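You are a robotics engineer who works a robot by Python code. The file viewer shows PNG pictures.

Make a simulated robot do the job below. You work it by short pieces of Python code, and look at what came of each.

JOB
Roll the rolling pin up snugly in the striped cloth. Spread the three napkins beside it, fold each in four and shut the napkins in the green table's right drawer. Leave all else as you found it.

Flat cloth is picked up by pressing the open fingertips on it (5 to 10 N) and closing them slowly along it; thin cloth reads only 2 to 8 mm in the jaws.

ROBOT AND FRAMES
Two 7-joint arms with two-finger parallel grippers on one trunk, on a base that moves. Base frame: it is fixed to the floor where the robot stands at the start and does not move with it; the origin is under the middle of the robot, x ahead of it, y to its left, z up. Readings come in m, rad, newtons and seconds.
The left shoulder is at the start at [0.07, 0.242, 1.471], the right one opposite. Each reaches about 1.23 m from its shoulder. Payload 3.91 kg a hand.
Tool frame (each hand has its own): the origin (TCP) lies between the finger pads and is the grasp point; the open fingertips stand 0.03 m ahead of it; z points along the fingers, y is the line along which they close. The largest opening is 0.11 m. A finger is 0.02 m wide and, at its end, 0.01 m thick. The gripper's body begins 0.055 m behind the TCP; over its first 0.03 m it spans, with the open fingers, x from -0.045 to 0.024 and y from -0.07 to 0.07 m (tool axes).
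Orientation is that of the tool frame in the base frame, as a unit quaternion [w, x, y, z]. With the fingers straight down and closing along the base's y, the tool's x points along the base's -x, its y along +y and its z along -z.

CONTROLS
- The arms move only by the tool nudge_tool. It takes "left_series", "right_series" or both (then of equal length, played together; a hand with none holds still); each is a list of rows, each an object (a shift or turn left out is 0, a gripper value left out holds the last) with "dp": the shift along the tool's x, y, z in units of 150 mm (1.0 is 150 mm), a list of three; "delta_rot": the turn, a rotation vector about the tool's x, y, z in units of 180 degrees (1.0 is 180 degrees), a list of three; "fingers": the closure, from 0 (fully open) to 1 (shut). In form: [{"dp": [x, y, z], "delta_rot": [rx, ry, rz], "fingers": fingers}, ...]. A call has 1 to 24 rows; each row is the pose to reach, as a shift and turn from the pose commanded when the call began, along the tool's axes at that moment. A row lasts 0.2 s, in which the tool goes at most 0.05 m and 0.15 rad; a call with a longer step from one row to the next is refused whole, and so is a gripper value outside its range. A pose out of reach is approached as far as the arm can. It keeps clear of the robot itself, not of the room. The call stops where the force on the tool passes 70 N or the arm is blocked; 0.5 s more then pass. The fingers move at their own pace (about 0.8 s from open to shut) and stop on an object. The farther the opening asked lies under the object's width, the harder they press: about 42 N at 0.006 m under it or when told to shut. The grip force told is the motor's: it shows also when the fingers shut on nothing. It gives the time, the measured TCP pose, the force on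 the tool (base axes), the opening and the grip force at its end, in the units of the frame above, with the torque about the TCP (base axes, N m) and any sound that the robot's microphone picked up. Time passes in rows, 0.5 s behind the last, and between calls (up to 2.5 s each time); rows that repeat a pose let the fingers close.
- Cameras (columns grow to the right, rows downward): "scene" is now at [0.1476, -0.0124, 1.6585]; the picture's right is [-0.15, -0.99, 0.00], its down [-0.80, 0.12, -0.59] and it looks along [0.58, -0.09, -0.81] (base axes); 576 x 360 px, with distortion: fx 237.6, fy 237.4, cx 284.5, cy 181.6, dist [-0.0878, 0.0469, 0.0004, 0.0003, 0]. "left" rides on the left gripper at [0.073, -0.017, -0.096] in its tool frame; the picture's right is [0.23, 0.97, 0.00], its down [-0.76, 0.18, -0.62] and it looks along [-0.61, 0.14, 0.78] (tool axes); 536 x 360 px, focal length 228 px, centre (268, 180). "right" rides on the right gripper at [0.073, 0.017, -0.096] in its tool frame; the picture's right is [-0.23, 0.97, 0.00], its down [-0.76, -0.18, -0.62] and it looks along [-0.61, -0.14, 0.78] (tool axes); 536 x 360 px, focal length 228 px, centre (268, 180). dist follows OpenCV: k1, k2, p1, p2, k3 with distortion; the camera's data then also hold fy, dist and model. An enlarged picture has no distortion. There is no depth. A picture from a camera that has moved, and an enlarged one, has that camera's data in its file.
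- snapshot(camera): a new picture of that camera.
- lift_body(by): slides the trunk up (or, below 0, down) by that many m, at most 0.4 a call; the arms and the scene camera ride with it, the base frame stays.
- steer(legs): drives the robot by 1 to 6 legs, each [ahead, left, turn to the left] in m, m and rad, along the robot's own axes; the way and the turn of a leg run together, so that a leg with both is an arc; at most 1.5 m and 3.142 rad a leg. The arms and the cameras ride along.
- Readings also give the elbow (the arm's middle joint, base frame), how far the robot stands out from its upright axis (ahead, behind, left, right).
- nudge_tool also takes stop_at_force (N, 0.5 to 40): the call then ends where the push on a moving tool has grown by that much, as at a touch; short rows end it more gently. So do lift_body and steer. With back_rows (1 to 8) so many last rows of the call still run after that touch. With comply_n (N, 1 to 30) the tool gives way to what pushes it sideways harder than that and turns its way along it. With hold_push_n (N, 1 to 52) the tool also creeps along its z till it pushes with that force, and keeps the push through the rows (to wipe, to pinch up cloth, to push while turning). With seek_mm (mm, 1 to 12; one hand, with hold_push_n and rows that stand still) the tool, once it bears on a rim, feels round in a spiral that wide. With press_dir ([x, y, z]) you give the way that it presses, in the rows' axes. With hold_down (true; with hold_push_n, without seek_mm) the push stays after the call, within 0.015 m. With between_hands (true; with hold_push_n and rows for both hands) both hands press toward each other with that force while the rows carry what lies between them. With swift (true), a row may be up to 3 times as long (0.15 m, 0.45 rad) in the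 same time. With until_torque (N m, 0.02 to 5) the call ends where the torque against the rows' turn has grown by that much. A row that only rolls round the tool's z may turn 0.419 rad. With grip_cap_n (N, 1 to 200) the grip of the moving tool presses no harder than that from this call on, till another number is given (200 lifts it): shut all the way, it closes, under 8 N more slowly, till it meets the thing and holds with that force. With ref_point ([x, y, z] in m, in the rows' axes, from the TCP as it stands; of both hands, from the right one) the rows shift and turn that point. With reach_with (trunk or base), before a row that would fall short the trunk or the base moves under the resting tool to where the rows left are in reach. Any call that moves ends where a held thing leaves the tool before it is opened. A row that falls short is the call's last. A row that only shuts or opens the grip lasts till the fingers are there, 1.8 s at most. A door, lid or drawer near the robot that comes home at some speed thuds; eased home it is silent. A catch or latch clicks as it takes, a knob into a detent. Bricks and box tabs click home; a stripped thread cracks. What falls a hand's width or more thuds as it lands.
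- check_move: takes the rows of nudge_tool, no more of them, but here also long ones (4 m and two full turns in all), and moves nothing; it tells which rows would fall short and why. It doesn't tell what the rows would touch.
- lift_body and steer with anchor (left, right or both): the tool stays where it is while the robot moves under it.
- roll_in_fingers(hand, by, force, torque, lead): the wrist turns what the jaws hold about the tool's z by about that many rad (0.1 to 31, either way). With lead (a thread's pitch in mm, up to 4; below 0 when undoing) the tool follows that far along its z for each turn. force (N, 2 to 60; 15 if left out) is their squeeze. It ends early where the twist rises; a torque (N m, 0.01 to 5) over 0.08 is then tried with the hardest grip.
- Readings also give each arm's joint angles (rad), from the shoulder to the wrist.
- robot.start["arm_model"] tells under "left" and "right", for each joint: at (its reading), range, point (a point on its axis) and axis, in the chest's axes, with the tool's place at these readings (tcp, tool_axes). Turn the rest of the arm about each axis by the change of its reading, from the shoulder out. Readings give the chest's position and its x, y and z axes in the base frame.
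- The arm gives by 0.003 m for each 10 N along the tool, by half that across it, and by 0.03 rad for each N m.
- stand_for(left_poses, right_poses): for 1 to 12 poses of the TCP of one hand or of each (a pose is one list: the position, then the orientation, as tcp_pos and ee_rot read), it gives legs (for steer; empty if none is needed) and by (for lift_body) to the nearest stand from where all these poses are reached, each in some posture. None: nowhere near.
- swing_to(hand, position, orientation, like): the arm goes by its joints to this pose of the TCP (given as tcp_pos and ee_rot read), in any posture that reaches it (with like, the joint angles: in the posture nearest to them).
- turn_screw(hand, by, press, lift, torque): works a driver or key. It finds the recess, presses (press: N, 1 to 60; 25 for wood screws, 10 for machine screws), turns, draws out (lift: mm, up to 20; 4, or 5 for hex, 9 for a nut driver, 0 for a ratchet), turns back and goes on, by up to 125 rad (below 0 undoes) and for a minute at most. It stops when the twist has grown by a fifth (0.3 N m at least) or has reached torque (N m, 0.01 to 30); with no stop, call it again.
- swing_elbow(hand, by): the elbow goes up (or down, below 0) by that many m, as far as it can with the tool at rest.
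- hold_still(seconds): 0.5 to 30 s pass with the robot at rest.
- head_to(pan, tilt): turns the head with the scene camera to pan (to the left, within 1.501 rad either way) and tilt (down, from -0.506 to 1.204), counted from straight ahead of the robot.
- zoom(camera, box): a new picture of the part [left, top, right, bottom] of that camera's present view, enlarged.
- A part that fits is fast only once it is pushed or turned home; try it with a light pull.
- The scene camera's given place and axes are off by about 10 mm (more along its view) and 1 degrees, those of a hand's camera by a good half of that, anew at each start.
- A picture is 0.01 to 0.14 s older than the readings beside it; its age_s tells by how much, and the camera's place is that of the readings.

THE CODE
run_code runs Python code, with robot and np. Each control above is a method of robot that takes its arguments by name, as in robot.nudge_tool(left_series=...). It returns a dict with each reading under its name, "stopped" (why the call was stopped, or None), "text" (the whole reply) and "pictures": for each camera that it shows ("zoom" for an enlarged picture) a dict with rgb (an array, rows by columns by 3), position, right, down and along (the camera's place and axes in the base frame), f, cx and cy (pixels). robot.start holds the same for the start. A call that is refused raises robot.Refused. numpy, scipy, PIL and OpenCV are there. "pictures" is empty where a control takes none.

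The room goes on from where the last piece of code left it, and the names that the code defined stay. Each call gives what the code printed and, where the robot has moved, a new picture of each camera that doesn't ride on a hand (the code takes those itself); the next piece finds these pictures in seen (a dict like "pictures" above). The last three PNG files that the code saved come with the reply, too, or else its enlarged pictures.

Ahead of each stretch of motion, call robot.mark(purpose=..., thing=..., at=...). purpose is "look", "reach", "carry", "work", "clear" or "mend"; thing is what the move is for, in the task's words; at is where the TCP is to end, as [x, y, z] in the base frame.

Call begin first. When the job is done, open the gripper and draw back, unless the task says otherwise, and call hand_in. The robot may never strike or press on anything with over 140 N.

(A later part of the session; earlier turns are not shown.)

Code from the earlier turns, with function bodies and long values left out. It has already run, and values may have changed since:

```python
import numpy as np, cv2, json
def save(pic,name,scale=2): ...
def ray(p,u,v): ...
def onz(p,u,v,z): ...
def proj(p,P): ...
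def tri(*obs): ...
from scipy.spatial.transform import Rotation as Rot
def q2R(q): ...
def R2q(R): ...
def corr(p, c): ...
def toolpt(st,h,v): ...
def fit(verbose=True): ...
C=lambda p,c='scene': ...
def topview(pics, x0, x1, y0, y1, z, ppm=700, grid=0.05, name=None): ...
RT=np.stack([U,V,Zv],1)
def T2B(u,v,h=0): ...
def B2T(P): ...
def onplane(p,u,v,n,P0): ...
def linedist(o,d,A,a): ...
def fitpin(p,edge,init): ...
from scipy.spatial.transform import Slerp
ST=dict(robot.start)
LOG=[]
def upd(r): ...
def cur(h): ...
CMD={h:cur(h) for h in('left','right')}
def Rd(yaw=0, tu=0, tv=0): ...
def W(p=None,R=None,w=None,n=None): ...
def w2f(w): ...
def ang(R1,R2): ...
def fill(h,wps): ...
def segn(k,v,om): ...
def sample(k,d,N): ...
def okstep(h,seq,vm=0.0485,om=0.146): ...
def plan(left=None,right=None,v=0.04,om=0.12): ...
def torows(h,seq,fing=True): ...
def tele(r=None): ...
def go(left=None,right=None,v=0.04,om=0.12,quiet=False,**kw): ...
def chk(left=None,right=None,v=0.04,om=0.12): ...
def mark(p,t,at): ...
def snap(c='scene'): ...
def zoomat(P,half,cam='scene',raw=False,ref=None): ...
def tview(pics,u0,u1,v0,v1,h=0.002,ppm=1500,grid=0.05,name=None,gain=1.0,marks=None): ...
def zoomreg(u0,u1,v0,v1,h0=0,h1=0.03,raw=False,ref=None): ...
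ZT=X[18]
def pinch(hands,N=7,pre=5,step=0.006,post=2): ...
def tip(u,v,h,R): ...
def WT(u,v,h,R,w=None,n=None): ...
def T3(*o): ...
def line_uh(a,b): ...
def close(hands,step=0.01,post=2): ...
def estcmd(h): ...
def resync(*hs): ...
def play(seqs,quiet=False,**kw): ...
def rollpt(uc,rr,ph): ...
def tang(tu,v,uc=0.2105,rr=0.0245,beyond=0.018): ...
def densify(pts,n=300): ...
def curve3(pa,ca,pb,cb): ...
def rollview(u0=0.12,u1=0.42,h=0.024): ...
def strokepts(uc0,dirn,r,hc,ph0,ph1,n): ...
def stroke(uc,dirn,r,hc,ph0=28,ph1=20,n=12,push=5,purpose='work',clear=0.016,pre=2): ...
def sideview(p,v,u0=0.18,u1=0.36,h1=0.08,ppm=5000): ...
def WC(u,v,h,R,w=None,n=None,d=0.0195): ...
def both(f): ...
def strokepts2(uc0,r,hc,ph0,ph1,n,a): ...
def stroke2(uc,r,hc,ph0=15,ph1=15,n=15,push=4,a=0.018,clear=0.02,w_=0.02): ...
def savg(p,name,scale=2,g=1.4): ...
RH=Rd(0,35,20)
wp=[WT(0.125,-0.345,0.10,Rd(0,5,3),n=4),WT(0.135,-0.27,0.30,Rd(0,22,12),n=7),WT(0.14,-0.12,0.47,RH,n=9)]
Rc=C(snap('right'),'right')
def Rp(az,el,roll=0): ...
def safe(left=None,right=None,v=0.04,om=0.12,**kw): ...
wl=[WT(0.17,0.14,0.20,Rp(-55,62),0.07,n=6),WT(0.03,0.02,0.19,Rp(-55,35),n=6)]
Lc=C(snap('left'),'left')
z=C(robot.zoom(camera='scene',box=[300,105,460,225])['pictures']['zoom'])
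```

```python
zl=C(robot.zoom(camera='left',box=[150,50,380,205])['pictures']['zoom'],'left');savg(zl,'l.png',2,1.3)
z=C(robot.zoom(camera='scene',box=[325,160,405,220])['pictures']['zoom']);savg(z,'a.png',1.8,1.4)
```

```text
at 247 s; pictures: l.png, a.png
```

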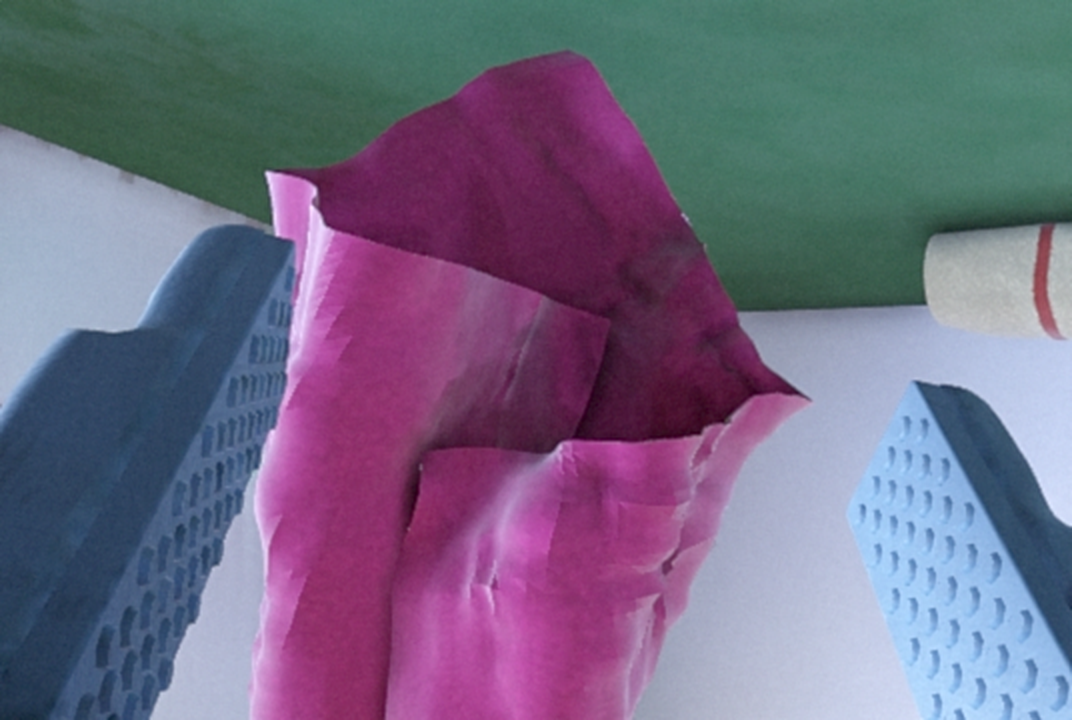

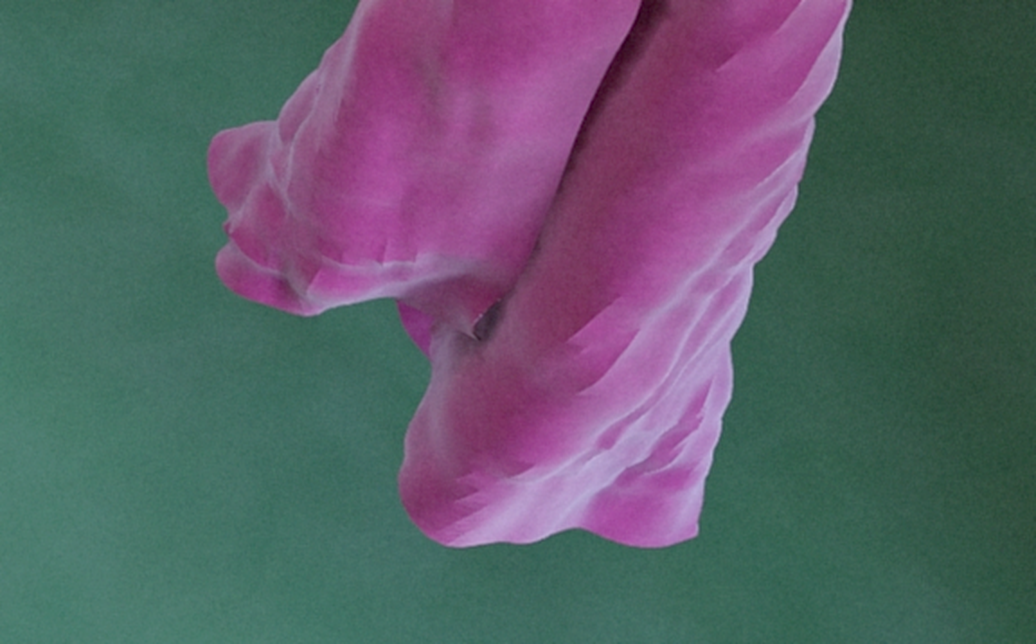

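```python
print('corner',T3((z,473/1.8,334/1.8),(zl,423/2,452/2)))
curve3(zl,np.array([(470,450),(520,452),(560,445),(640,440),(700,435),(760,395),(808,400)])/2,z,np.array([(473,334),(440,318),(400,297),(350,305),(305,315),(250,298),(220,275),(228,228),(210,175),(212,138)])/1.8)
print('right lobe');curve3(zl,np.array([(268,173),(315,200),(335,230),(470,268)])/2,z,np.array([(698,535),(650,546),(580,528),(520,543),(450,546),(405,500),(410,420),(432,345)])/1.8)
print('vertical edge');curve3(zl,np.array([(410,530),(395,600),(388,700)])/2,z,np.array([(473,334),(500,298),(540,245),(590,100),(640,5)])/1.8)
print(B2T(zl['position']))
```

```text
corner (array([ 0.1317, -0.1567,  0.1878]), [0.0017, 0.0017])
[470. 450.] [array([ 0.141, -0.149,  0.184])]
[520. 452.] [array([ 0.151, -0.137,  0.182])]
[560. 445.] [array([ 0.147, -0.116,  0.179])]
[640. 440.] [array([ 0.155, -0.092,  0.175])]
[700. 435.] [array([ 0.174, -0.088,  0.169])]
[760. 395.] [array([ 0.206, -0.095,  0.15 ])]
[808. 400.] [array([ 0.231, -0.095,  0.146])]
right lobe
[268. 173.] [array([ 0.11 , -0.251,  0.098])]
[315. 200.] [array([ 0.104, -0.204,  0.115]), array([ 0.101, -0.197,  0.117])]
[335. 230.] [array([ 0.088, -0.157,  0.134])]
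[470. 268.] [array([ 0.13 , -0.15 ,  0.132])]
vertical edge
[410. 530.] [array([ 0.129, -0.155,  0.211])]
[395. 600.] [array([ 0.133, -0.161,  0.234])]
[388. 700.] [array([ 0.137, -0.161,  0.265])]
[-0.0559  0.1118  0.2085]
at 247 s; pictures: none, as the robot has not moved
```

```python
RH=Rp(75,25,180)
def slerp(R1,R2,t): return Slerp([0,1],Rot.from_matrix([R1,R2]))([t]).as_matrix()[0]
R0_=CMD['right'][1];print(np.degrees(ang(R0_,RH)),RT.T@RH)
wp=[WT(0.16,-0.16,0.45,slerp(R0_,RH,0.5)),WT(0.15,-0.15,0.48,RH)]
chk(right=wp)
```

```text
124.45476056525567 [[ 0.1094  0.9659  0.2346]
 [ 0.4082 -0.2588  0.8754]
 [ 0.9063  0.     -0.4226]]
19 rows; every row is in reach
at 247 s; pictures: scene
```

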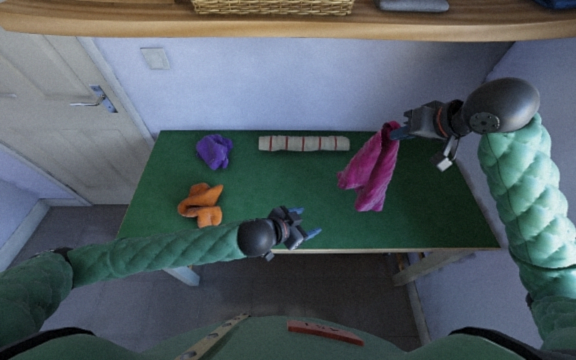

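```python
mark('work','magenta napkin',wp[-1]['p'])
r=go(right=wp[:1]);print(ST['stands out'])
if ST['stands out'][3]<0.77:
    r=go(right=wp[1:]);print(ST['stands out'])
Lc=C(snap('left'),'left');savg(Lc,'l.png',1.6,1.2)
z=C(robot.zoom(camera='scene',box=[300,95,460,225])['pictures']['zoom']);savg(z,'a.png',1.7,1.3)
```

```text
l T [0.0166 0.0396 0.2073] F [-1.1  0.3  1. ] w 0.0702 g 0.0 elb [-0.15  0.66  0.25] q [ 0.46  0.66 -1.33  2.35  0.08 -0.95  0.64]
  r T [ 0.1549 -0.1779  0.4726] F [-0.1  0.3  0.2] w 0.0025 g 6.1 elb [-0.2  -0.5   0.29] q [ 0.31  0.76 -0.    2.31  1.48 -1.7   1.7 ]
[0.62, 0.27, 0.63, 0.72]
  l T [0.0164 0.0394 0.2073] F [-1.1  0.1  0.9] w 0.0702 g 0.0 elb [-0.15  0.66  0.25] q [ 0.46  0.66 -1.33  2.35  0.09 -0.95  0.64]
  r T [ 0.1424 -0.1769  0.4924] F [ 0.4  0.4 -0.3] w 0.0025 g 5.9 elb [-0.25 -0.44  0.22] q [ 0.17  0.61  0.21  2.29  1.69 -1.53  2.57]
[0.61, 0.27, 0.63, 0.65]
at 252 s; pictures: scene, l.png, a.png
```

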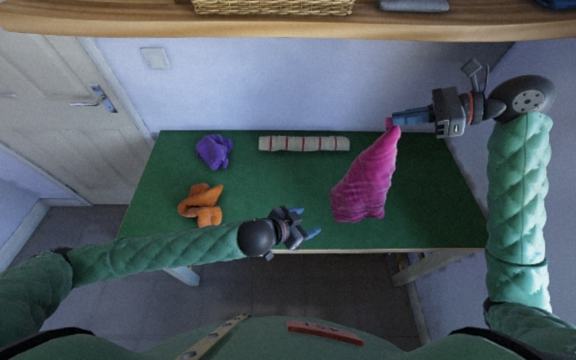

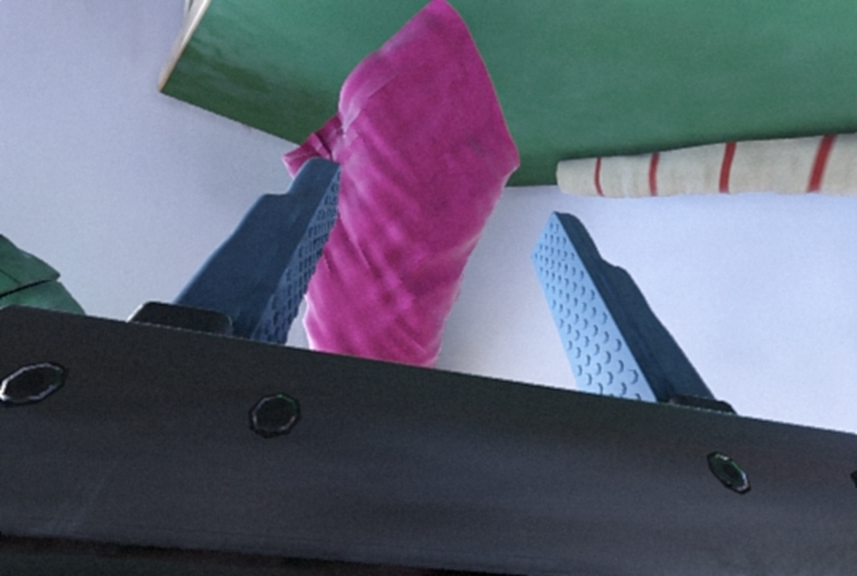

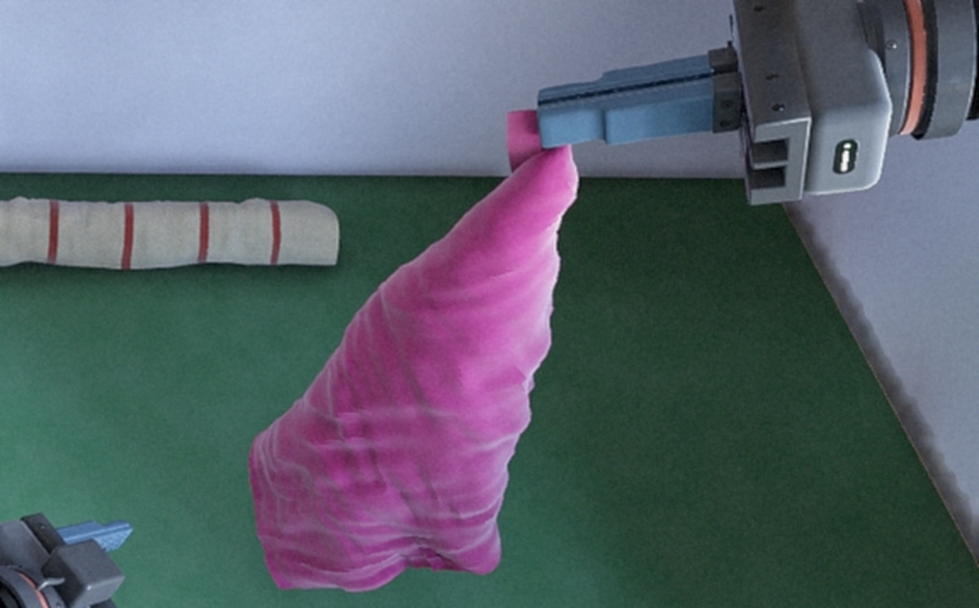

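```python
Lc=C(snap('left'),'left');z=C(robot.zoom(camera='scene',box=[315,170,405,235])['pictures']['zoom']);savg(z,'a.png',1.6,1.3);savg(Lc,'l.png',1.6,1.2)
print(B2T(Lc['position']))
for t in (0.2,0.25,0.3):
    o,d=ray(Lc,440/1.6,0);P=o+t*d;print(B2T(P),proj(z,P)*1.6)
for t in (0.2,0.25,0.3):
    o,d=ray(Lc,518/1.6,165/1.6);P=o+t*d;print(B2T(P),proj(z,P)*1.6)
```

```text
[-0.0558  0.112   0.2087]
[ 0.0412 -0.0204  0.0945] [[ 94.7116 513.3565]]
[ 0.0655 -0.0535  0.0659] [[161.7278 485.3376]]
[ 0.0897 -0.0866  0.0373] [[222.9516 459.7404]]
[ 0.0958 -0.0038  0.1487] [[ 58.0408 322.5296]]
[ 0.1337 -0.0327  0.1336] [[119.2797 256.1473]]
[ 0.1716 -0.0616  0.1186] [[175.6093 195.0867]]
at 254 s; pictures: a.png, l.png
```

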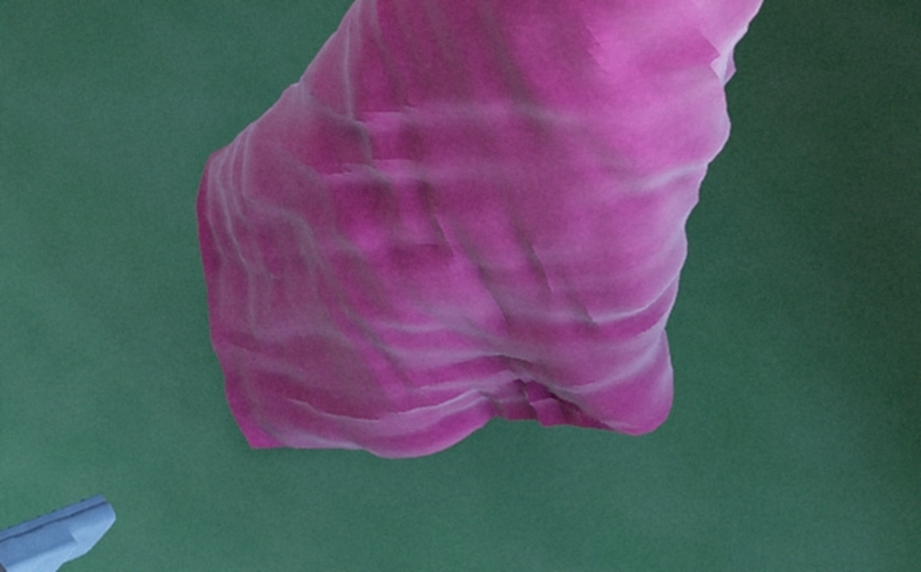

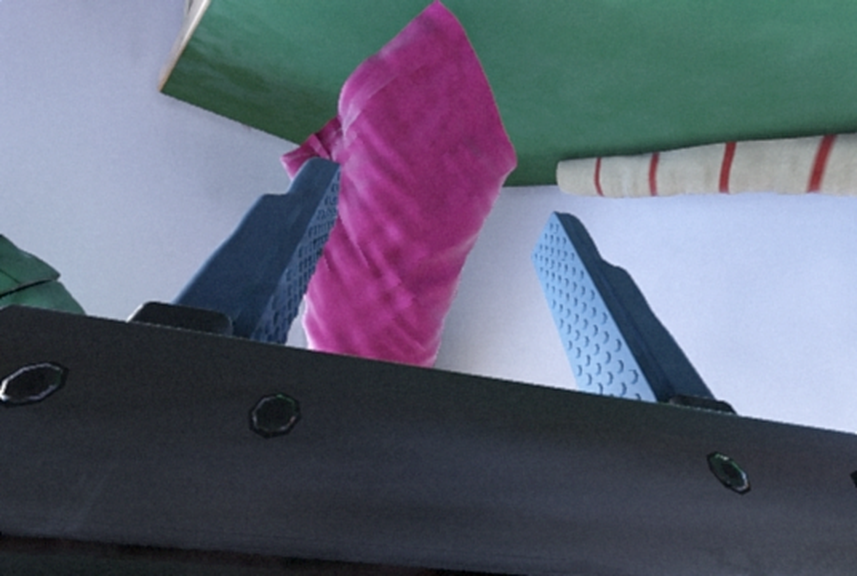

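```python
print('C',T3((z,250/1.6,447/1.6),(Lc,438/1.6,1/1.6)))
print('edge1');curve3(Lc,np.array([(458,20),(485,70),(500,115),(516,163)])/1.6,z,np.array([(250,447),(225,390),(210,330),(198,210),(212,155)])/1.6)
print('edge2');curve3(Lc,np.array([(410,22),(380,48),(348,80),(338,115),(284,158)])/1.6,z,np.array([(250,447),(310,448),(360,449),(400,458),(460,440),(495,417),(560,425),(640,434),(672,410)])/1.6)
print(B2T(toolpt(ST,'right',[0,0,.03])))
```

```text
C (array([ 0.1003, -0.1021,  0.0256]), [0.0007, 0.0007])
edge1
[572.5  25. ] [array([ 0.114, -0.095,  0.032])]
[606.25  87.5 ] [array([ 0.139, -0.083,  0.058])]
[625.   143.75] [array([ 0.157, -0.077,  0.084])]
[645.   203.75] [array([ 0.19 , -0.078,  0.109])]
edge2
[512.5  27.5] [array([ 0.099, -0.131,  0.03 ])]
[475.  60.] [array([ 0.088, -0.148,  0.05 ]), array([ 0.123, -0.214,  0.01 ])]
[435. 100.] [array([ 0.102, -0.224,  0.048])]
[422.5  143.75] [array([ 0.055, -0.13 ,  0.118]), array([ 0.076, -0.174,  0.101]), array([ 0.082, -0.188,  0.096])]
[355.  197.5] [array([ 0.055, -0.218,  0.139]), array([ 0.058, -0.227,  0.137])]
[ 0.1494 -0.1507  0.4795]
at 254 s; pictures: none, as the robot has not moved
```

```python
mark('reach','magenta napkin',tip(0.09,-0.08,0.07,Rp(-50,70)))
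r=safe(right=[WT(0.17,-0.185,0.43,Rp(78,27,170),n=5),WT(0.20,-0.26,0.345,Rp(80,30,160),n=7)],left=[WT(0.04,-0.01,0.16,Rp(-53,50),0.06,n=5),WT(0.075,-0.065,0.085,Rp(-50,72),0.046,n=7)]);print(ST['stands out'])
Lc=C(snap('left'),'left');z=zoomreg(0.02,0.28,-0.3,0.0,0,0.1);savg(z,'a.png',1.6,1.3);savg(Lc,'l.png',1.6,1.2)
```

```text
l T [ 0.0697 -0.0583  0.113 ] F [-0.4  0.3  0.9] w 0.0461 g 0.0 elb [-0.04  0.48  0.23] q [ 0.63  0.3  -1.38  1.98  0.51 -1.51  0.61]
  r T [ 0.1943 -0.2862  0.36  ] F [ 0.2 -0.   0.1] w 0.0025 g 5.6 elb [-0.28 -0.45  0.22] q [ 0.09  0.63  0.23  1.99  1.7  -1.65  1.82]
[0.67, 0.27, 0.44, 0.66]
at 257 s; pictures: scene, a.png, l.png
```

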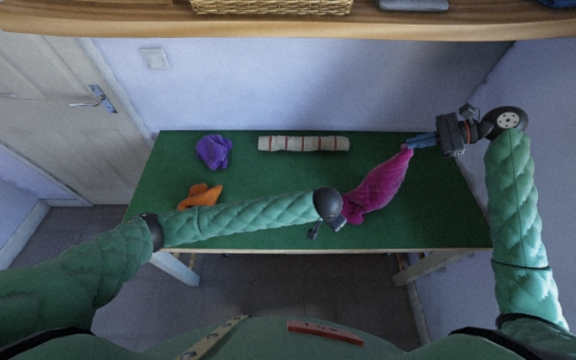

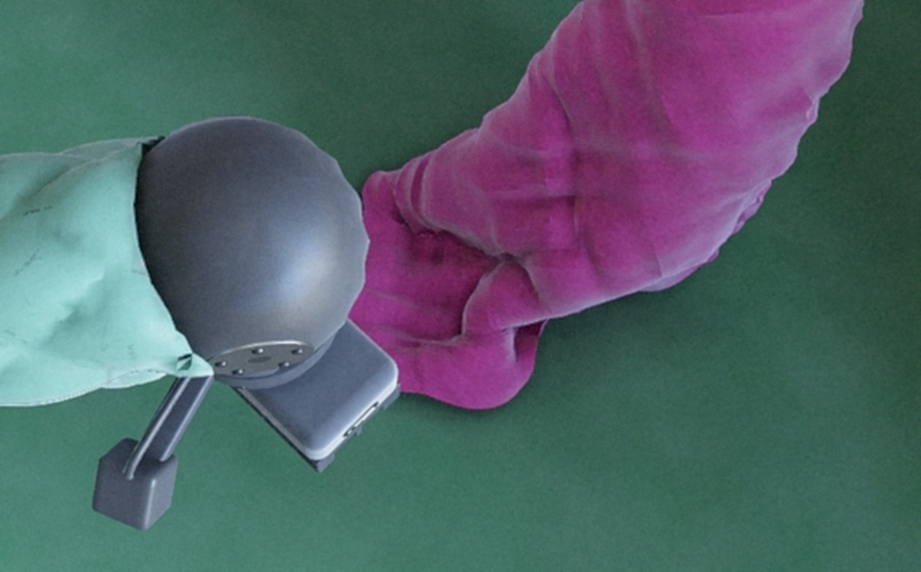

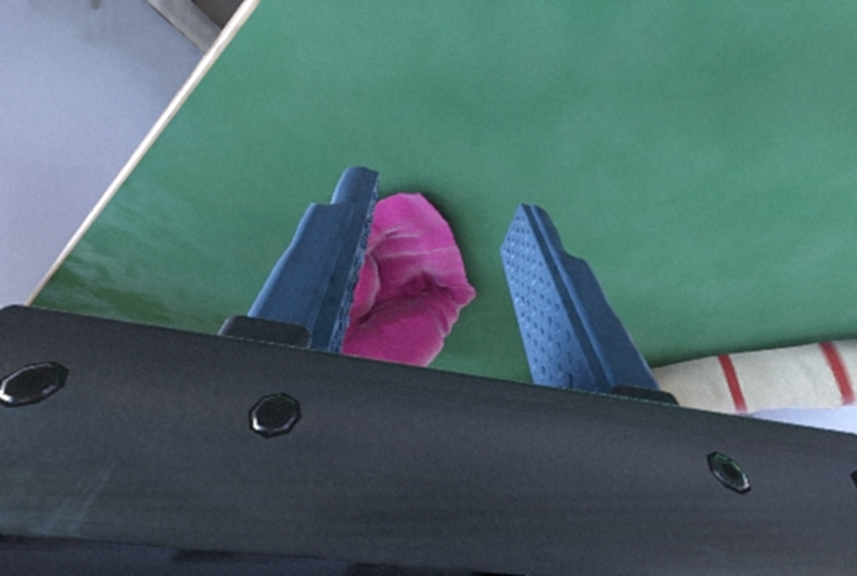

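```python
zl=C(robot.zoom(camera='left',box=[200,105,330,195])['pictures']['zoom'],'left');savg(zl,'l.png',1.6,1.2)
tview([zl],0.05,0.25,-0.22,-0.02,h=0.003,ppm=3000,grid=0.02,name='top.png')
```

```text
at 258 s; pictures: l.png, top.png
```

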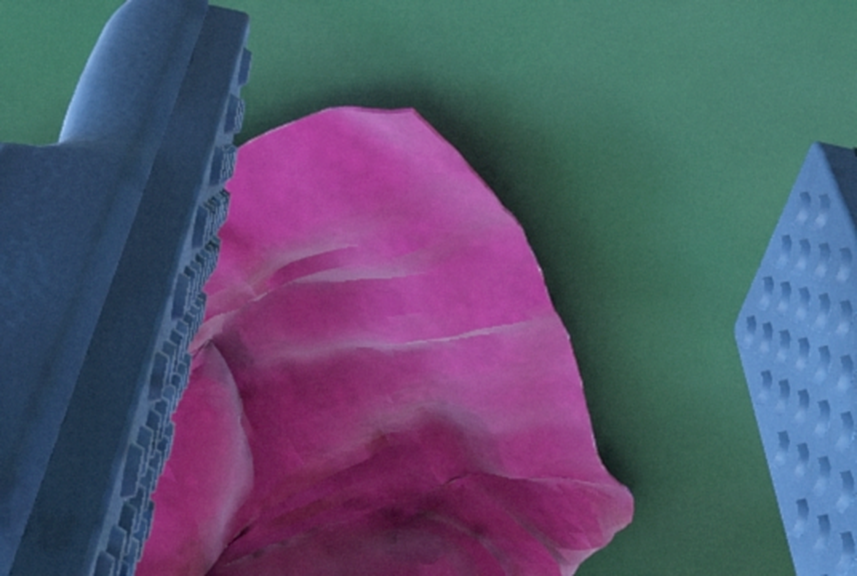

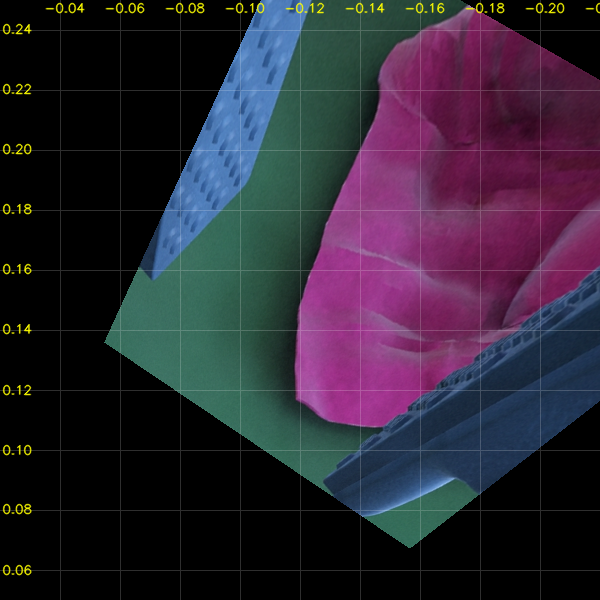

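```python
mark('reach','magenta napkin',tip(0.133,-0.140,0.003,Rd(-52)))
r=safe(left=[WT(0.125,-0.13,0.035,Rp(-52,86),0.044,n=5),WT(0.133,-0.140,0.006,Rd(-52),n=3)],quiet=True)
t0=ST['clock'];r=pinch(['left'],N=6,pre=4,step=0.008,post=2);print(ST['clock']-t0)
savg(snap('left'),'l.png',1.4,1.2)
```

```text
l T [ 0.1338 -0.1406  0.0318] F [-0.4  0.8  4. ] w 0.0018 g 36.1 elb [0.   0.35 0.24] q [ 0.7   0.05 -1.39  1.51  0.7  -1.59  0.45]
  r T [ 0.1946 -0.2861  0.3602] F [ 0.2  0.1 -0.3] w 0.0025 g 6.1 elb [-0.28 -0.45  0.22] q [ 0.09  0.63  0.23  1.99  1.69 -1.65  1.82]
2.900000000000034
at 263 s; pictures: scene, l.png
```

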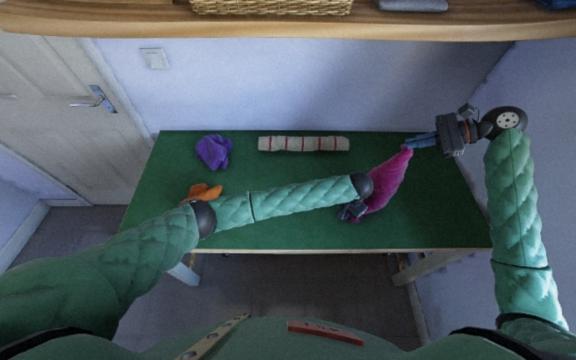

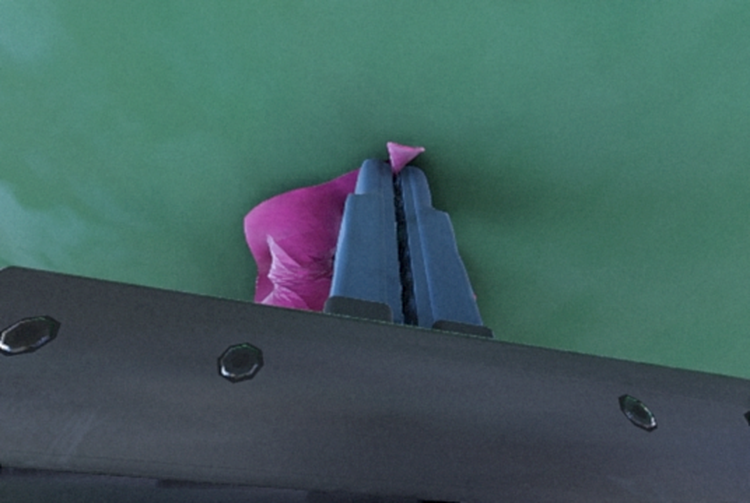

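```python
R0_=CMD['right'][1];R1_=Rp(85,70,0)
wr=[WT(0.19,-0.29,0.33,Rp(82,48,85)),WT(0.16,-0.29,0.30,R1_)]
wl=[WT(0.14,-0.03,0.17,Rp(-70,84)),WT(0.16,0.10,0.30,Rp(-85,70))]
mark('work','magenta napkin',wl[-1]['p'])
r=safe(left=wl,right=wr,om=0.13);print(ST['stands out'])
z=zoomreg(0.02,0.28,-0.33,0.14,0,0.3);savg(z,'a.png',1.8,1.3);savg(snap('left'),'l.png',1.2,1.2)
```

```text
l T [0.1584 0.1102 0.3283] F [-0.2 -0.2  0.8] w 0.0014 g 35.6 elb [0.01 0.64 0.36] q [ 0.87  0.61 -1.09  2.18  1.15 -1.56 -0.12]
  r T [ 0.1592 -0.3003  0.329 ] F [0.4 0.2 0.1] w 0.0025 g 6.2 elb [-0.28 -0.59  0.37] q [ 0.14  1.02 -0.12  2.13  1.39 -1.66 -0.87]
[0.64, 0.27, 0.61, 0.8]
at 268 s; pictures: scene, a.png, l.png
```

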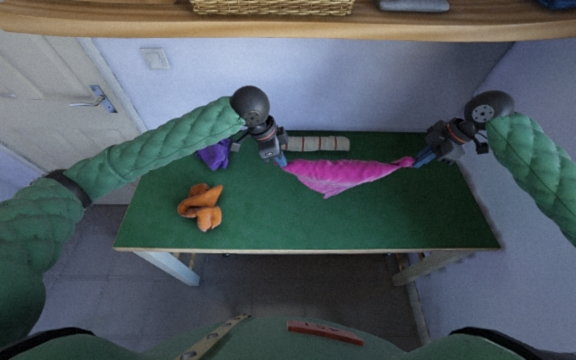

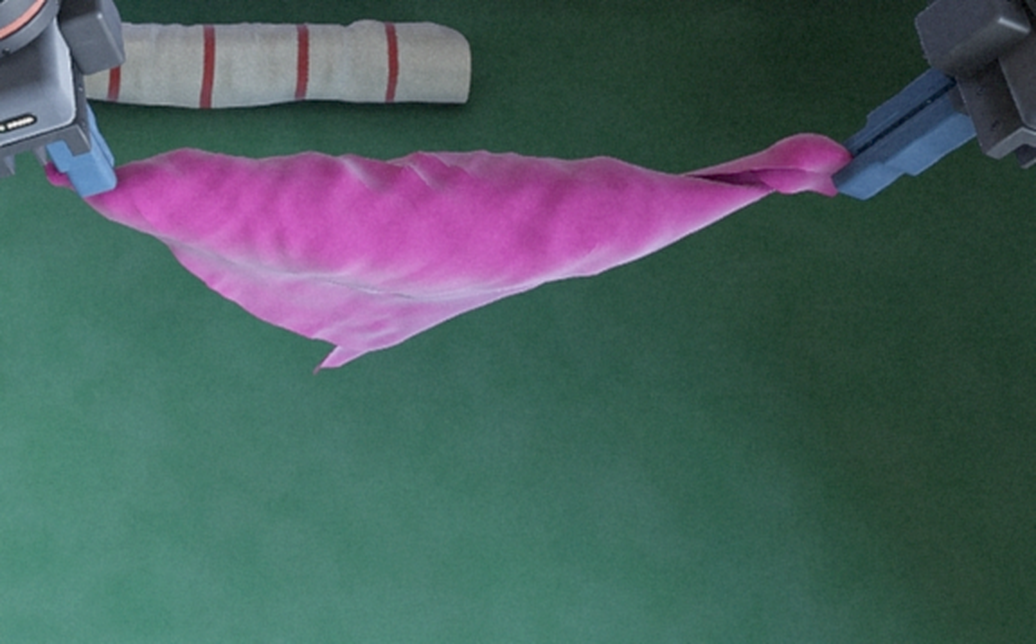

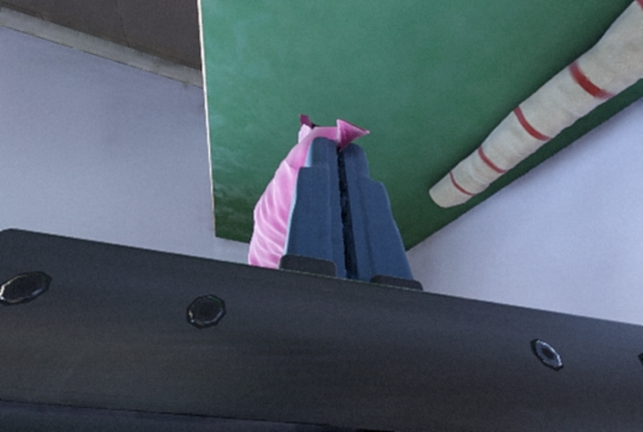

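```python
Rc=C(snap('right'),'right');savg(Rc,'r.png',1.6,1.2)
za=C(robot.zoom(camera='scene',box=[370,140,440,185])['pictures']['zoom']);savg(za,'a.png',1.5,1.3)
zl=C(robot.zoom(camera='left',box=[200,70,330,160])['pictures']['zoom'],'left');savg(zl,'l.png',1.2,1.2)
```

```text
at 269 s; pictures: r.png, a.png, l.png
```

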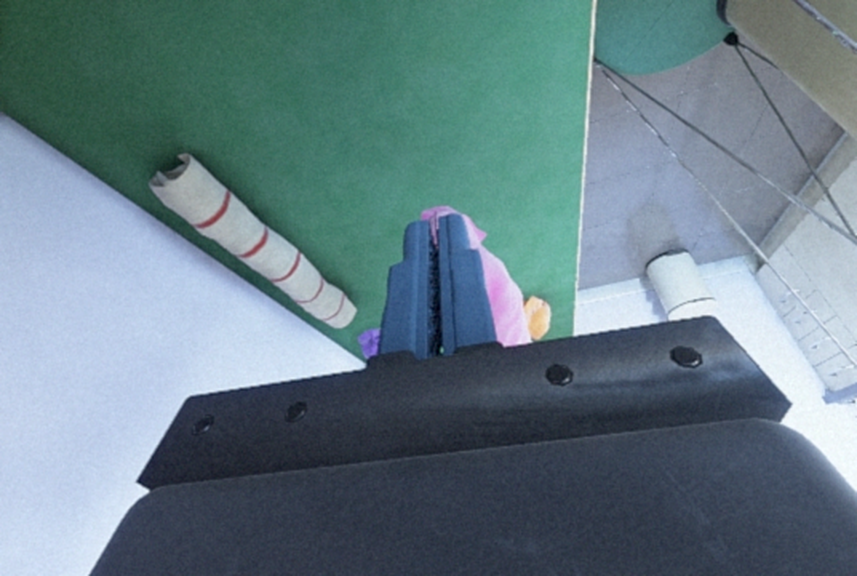

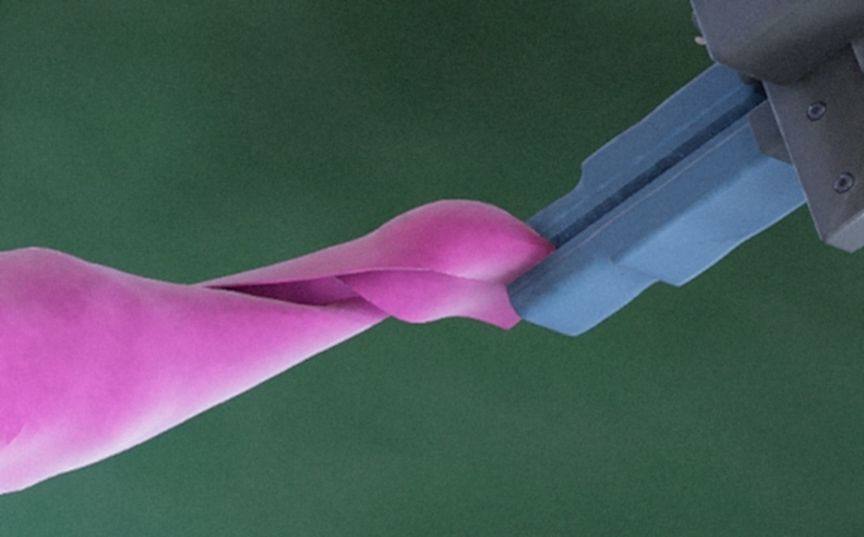

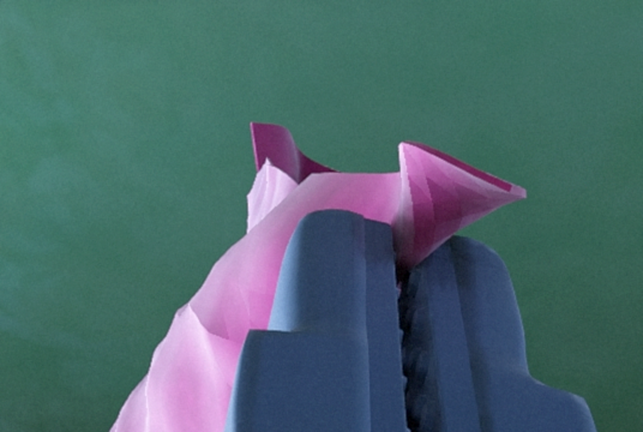

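```python
prof=[(0.185,0.22,4),(0.26,0.11,6),(0.365,0.02,7)]
wl=[WT(u,0.10,h,Rp(-88,72),n=n) for u,h,n in prof];wr=[WT(u,-0.29,h,Rp(88,72),n=n) for u,h,n in prof]
mark('work','magenta napkin',wl[-1]['p'])
r=safe(left=wl,right=wr);print(ST['stands out'])
z=zoomreg(0.05,0.43,-0.36,0.16);tview([z],0.05,0.43,-0.36,0.16,ppm=2000,name='top.png',gain=1.3)
```

```text
l T [0.3633 0.1101 0.0488] F [-0.4 -0.   1. ] w 0.0014 g 35.6 elb [0.02 0.54 0.31] q [ 0.81  0.42 -1.2   1.42  1.08 -1.22 -0.67]
  r T [ 0.3645 -0.3     0.0488] F [0.3 0.2 0. ] w 0.0025 g 5.9 elb [-0.14 -0.45  0.27] q [ 0.45  0.66 -0.48  1.38  1.06 -1.47 -1.31]
[0.85, 0.27, 0.52, 0.66]
at 273 s; pictures: scene, top.png
```

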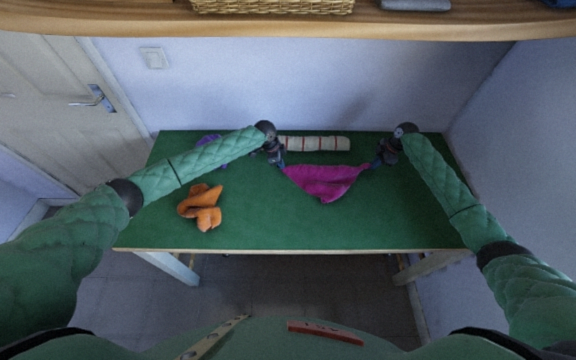

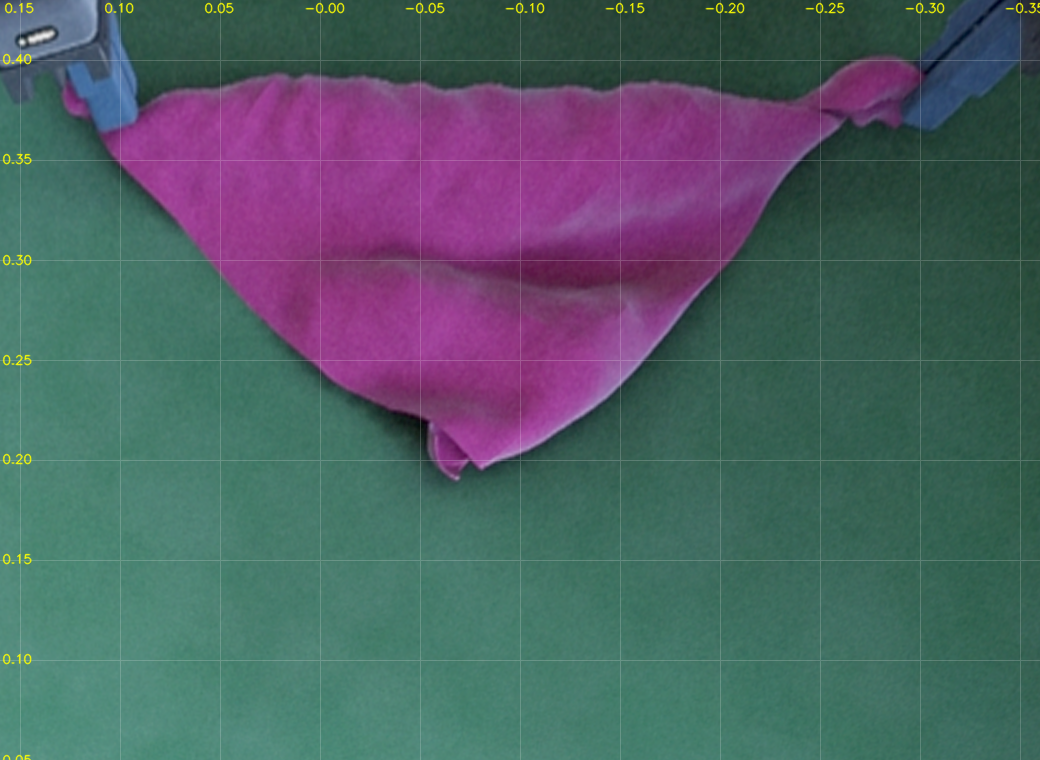

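```python
mark('reach','magenta napkin',tip(0.185,-0.09,0.07,Rp(10,75)))
r=safe(right=[WT(0.365,-0.292,0.018,Rp(88,72),0.025,n=3),WT(0.35,-0.30,0.07,Rp(80,75),0.04,n=3),WT(0.22,-0.16,0.10,Rp(30,76),0.045,n=7),WT(0.17,-0.095,0.065,Rp(10,70),n=4)]);print(ST['stands out'])
z=zoomreg(0.16,0.28,-0.17,0.0,0,0.02);savg(z,'a.png',1.5,1.3)
Rc=C(snap('right'),'right');uv=proj(Rc,T2B(0.205,-0.075,0.005))[0]
zr=C(robot.zoom(camera='right',box=[uv[0]-60,uv[1]-40,uv[0]+60,uv[1]+40])['pictures']['zoom'],'right');savg(zr,'r.png',1.7,1.2)
```

```text
l T [0.364  0.1104 0.0486] F [-0.5 -0.   0.9] w 0.0014 g 35.6 elb [0.02 0.54 0.31] q [ 0.81  0.41 -1.2   1.41  1.08 -1.22 -0.68]
  r T [ 0.1598 -0.0968  0.0935] F [0.  0.  0.4] w 0.0436 g 0.1 elb [-0.33 -0.35  0.16] q [-0.02  0.44 -0.38  2.1   0.29 -1.56  0.36]
[0.85, 0.27, 0.52, 0.55]
at 277 s; pictures: scene, a.png, r.png
```

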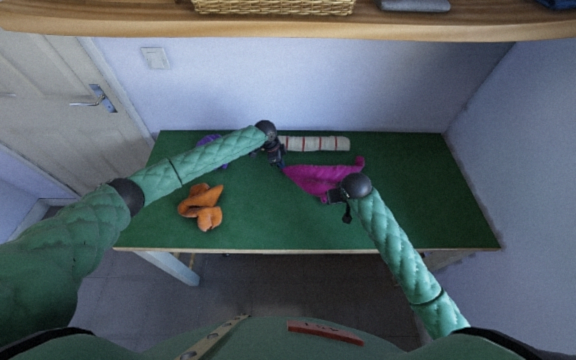

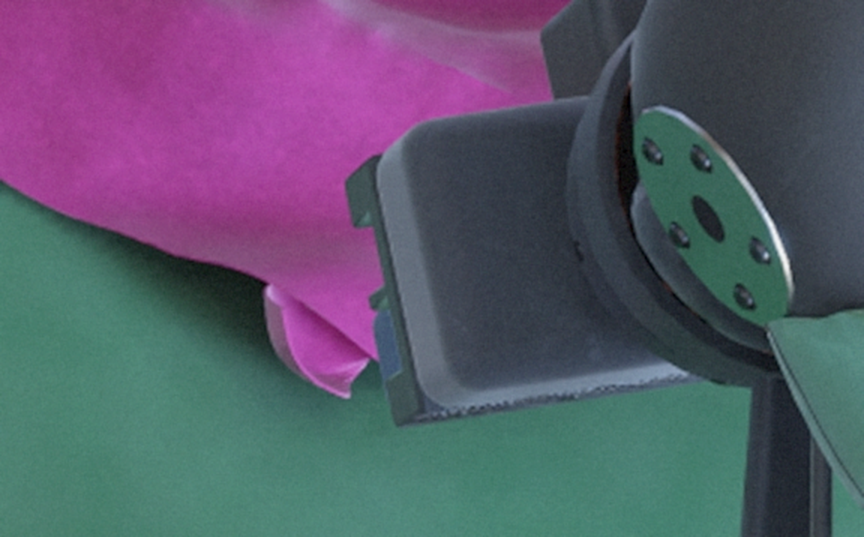

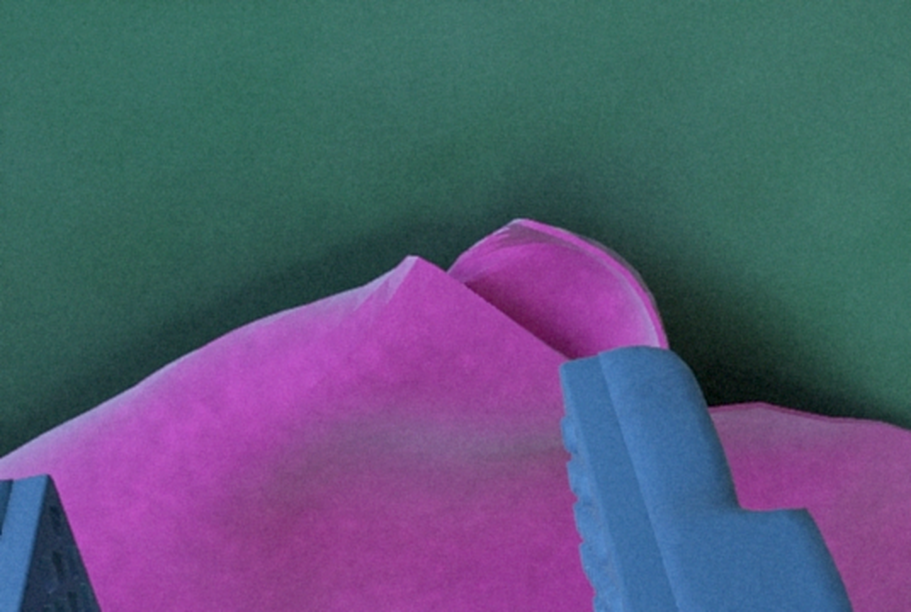

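```python
print('tip',T3((z,350/1.5,398/1.5),(zr,520/1.7,220/1.7)))
curve3(zr,np.array([(580,240),(635,280),(665,345)])/1.7,z,np.array([(350,398),(315,385),(280,355),(265,320),(266,285)])/1.5)
print('fold tip',B2T(onz(zr,413/1.7,257/1.7,ZT+0.012)),B2T(zr['position']))
za=C(robot.zoom(camera='right',box=[uv[0]-25,uv[1]-22,uv[0]+35,uv[1]+18])['pictures']['zoom'],'right');savg(za,'r.png',1.5,1.2)
```

```text
tip (array([ 0.1868, -0.0686,  0.0103]), [0.0006, 0.0006])
[682.3529 282.3529] [array([ 0.179, -0.065,  0.024]), array([ 0.202, -0.058, -0.002])]
[747.0588 329.4118] [array([ 0.171, -0.063,  0.038]), array([ 0.197, -0.054,  0.011]), array([ 0.199, -0.054,  0.009]), array([ 0.201, -0.054,  0.007])]
[782.3529 405.8824] [array([ 0.204, -0.051,  0.016])]
fold tip [ 0.1899 -0.0812  0.012 ] [ 0.0501 -0.0999  0.1628]
at 277 s; pictures: r.png
```

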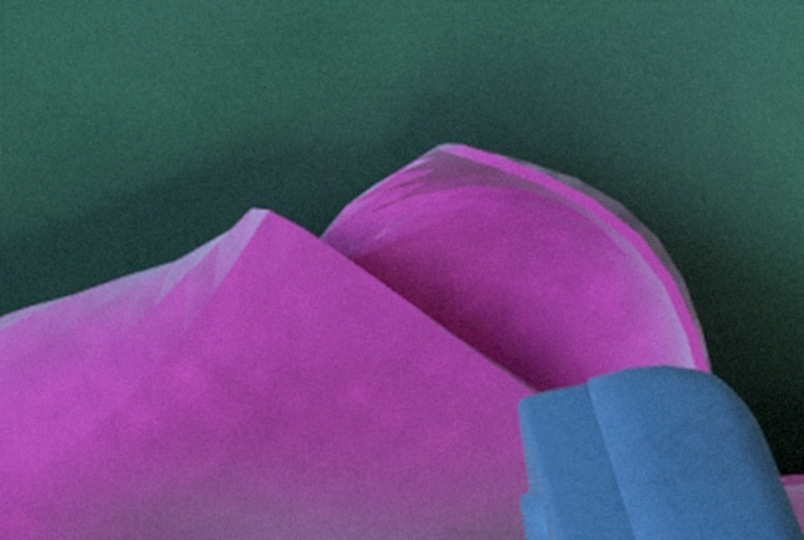

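```python
n_=np.array([0.73,-0.68]);m_=np.array([0.1945,-0.0598])
def sweep(h,c0,c1,R,w0,hh,n=5,post=3,**kw):
    seq=[]
    for t in np.linspace(0,1,n+1)[1:]:
        c=c0+(c1-c0)*t;seq.append((tip(c[0],c[1],hh,R),R,w2f(w0*(1-t))))
    return play({h:seq+[seq[-1]]*post},**kw)
c0=m_-0.004*n_;c1=m_+0.0075*n_
mark('reach','magenta napkin',tip(c0[0],c0[1],0.002,Rd(47)))
r=safe(right=[WT(c0[0]-0.004,c0[1]-0.004,0.04,Rp(42,86),0.024,n=6),WT(c0[0],c0[1],0.0028,Rd(47),n=5)])
savg(snap('right'),'r0.png',1.5,1.2)
r=sweep('right',c0,c1,Rd(47),0.024,0.0025)
savg(snap('right'),'r.png',1.5,1.2)
```

```text
l T [0.3637 0.1107 0.0489] F [-0.5  0.2  1. ] w 0.0014 g 35.7 elb [0.02 0.54 0.31] q [ 0.81  0.41 -1.2   1.41  1.08 -1.22 -0.68]
  r T [ 0.191  -0.0577  0.0336] F [0.1 0.5 2.9] w 0.0245 g 0.2 elb [-0.21 -0.36  0.18] q [ 0.24  0.48 -0.64  1.85  0.52 -1.72 -0.13]
  l T [0.3638 0.1106 0.0488] F [-0.5  0.2  1. ] w 0.0014 g 35.4 elb [0.02 0.54 0.31] q [ 0.81  0.41 -1.2   1.41  1.08 -1.22 -0.68]
  r T [ 0.1994 -0.0653  0.0334] F [-0.1  0.8  2.5] w 0.0 g 32.1 elb [-0.21 -0.36  0.18] q [ 0.24  0.49 -0.63  1.83  0.53 -1.72 -0.14]
at 282 s; pictures: scene, r0.png, r.png
```

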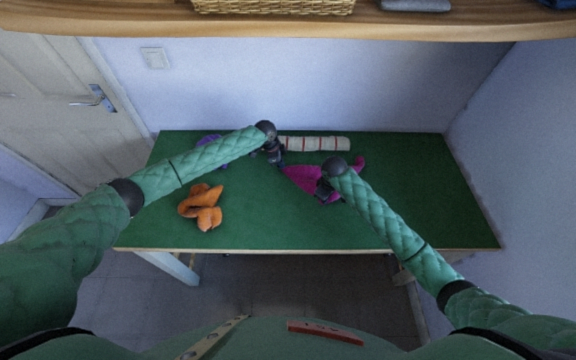

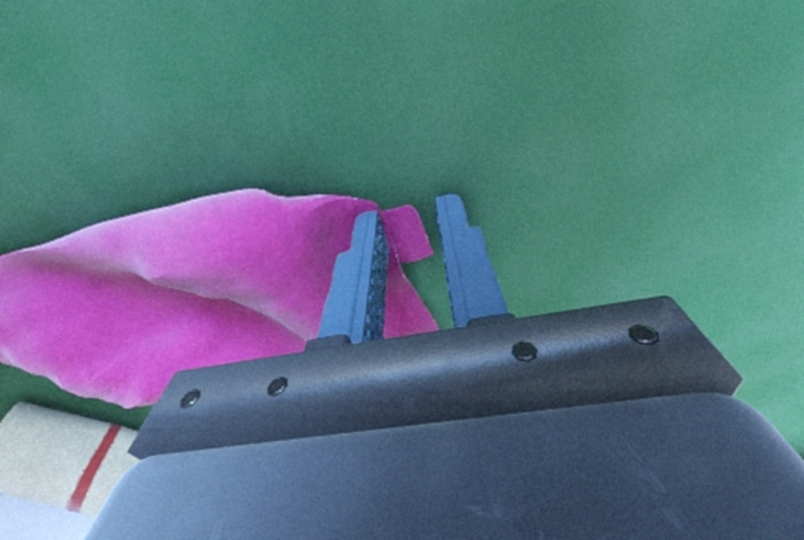

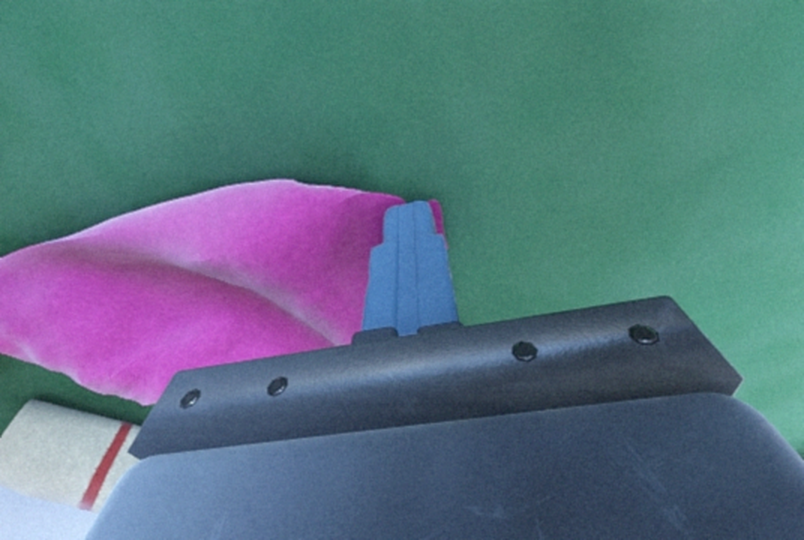

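```python
c2=c1-0.0125*n_;c3=c2-0.05*n_
mark('work','magenta napkin',tip(c3[0],c3[1],0.002,Rd(47)))
r=go(right=[WT(c1[0]-0.002,c1[1]+0.002,0.014,Rd(47),n=2),WT(c2[0]-0.002,c2[1]+0.002,0.014,Rd(47),n=2),WT(c2[0],c2[1],0.002,Rd(47),n=3)],quiet=True)
r=go(right=[WT(c2[0],c2[1],0.001,Rd(47),n=3),WT(c3[0],c3[1],0.001,Rd(47),n=7)],hold_push_n=5)
r=go(right=[WT(c3[0]-0.01,c3[1]-0.005,0.05,Rp(40,80),0.044,n=5)],quiet=True)
Rc=C(snap('right'),'right');savg(Rc,'r.png',1.7,1.2)
tview([Rc],0.10,0.30,-0.15,0.05,h=0.003,ppm=3500,grid=0.02,name='top.png')
```

```text
l T [0.3637 0.1106 0.0489] F [-0.5  0.2  1.1] w 0.0014 g 36.2 elb [0.02 0.54 0.31] q [ 0.81  0.41 -1.2   1.41  1.08 -1.22 -0.68]
  r T [ 0.1542 -0.0236  0.0306] F [ 2.7 -2.8  3.9] w 0.0 g 32.4 elb [-0.23 -0.35  0.17] q [ 0.2   0.46 -0.68  1.9   0.48 -1.74 -0.08]
at 288 s; pictures: scene, r.png, top.png
```

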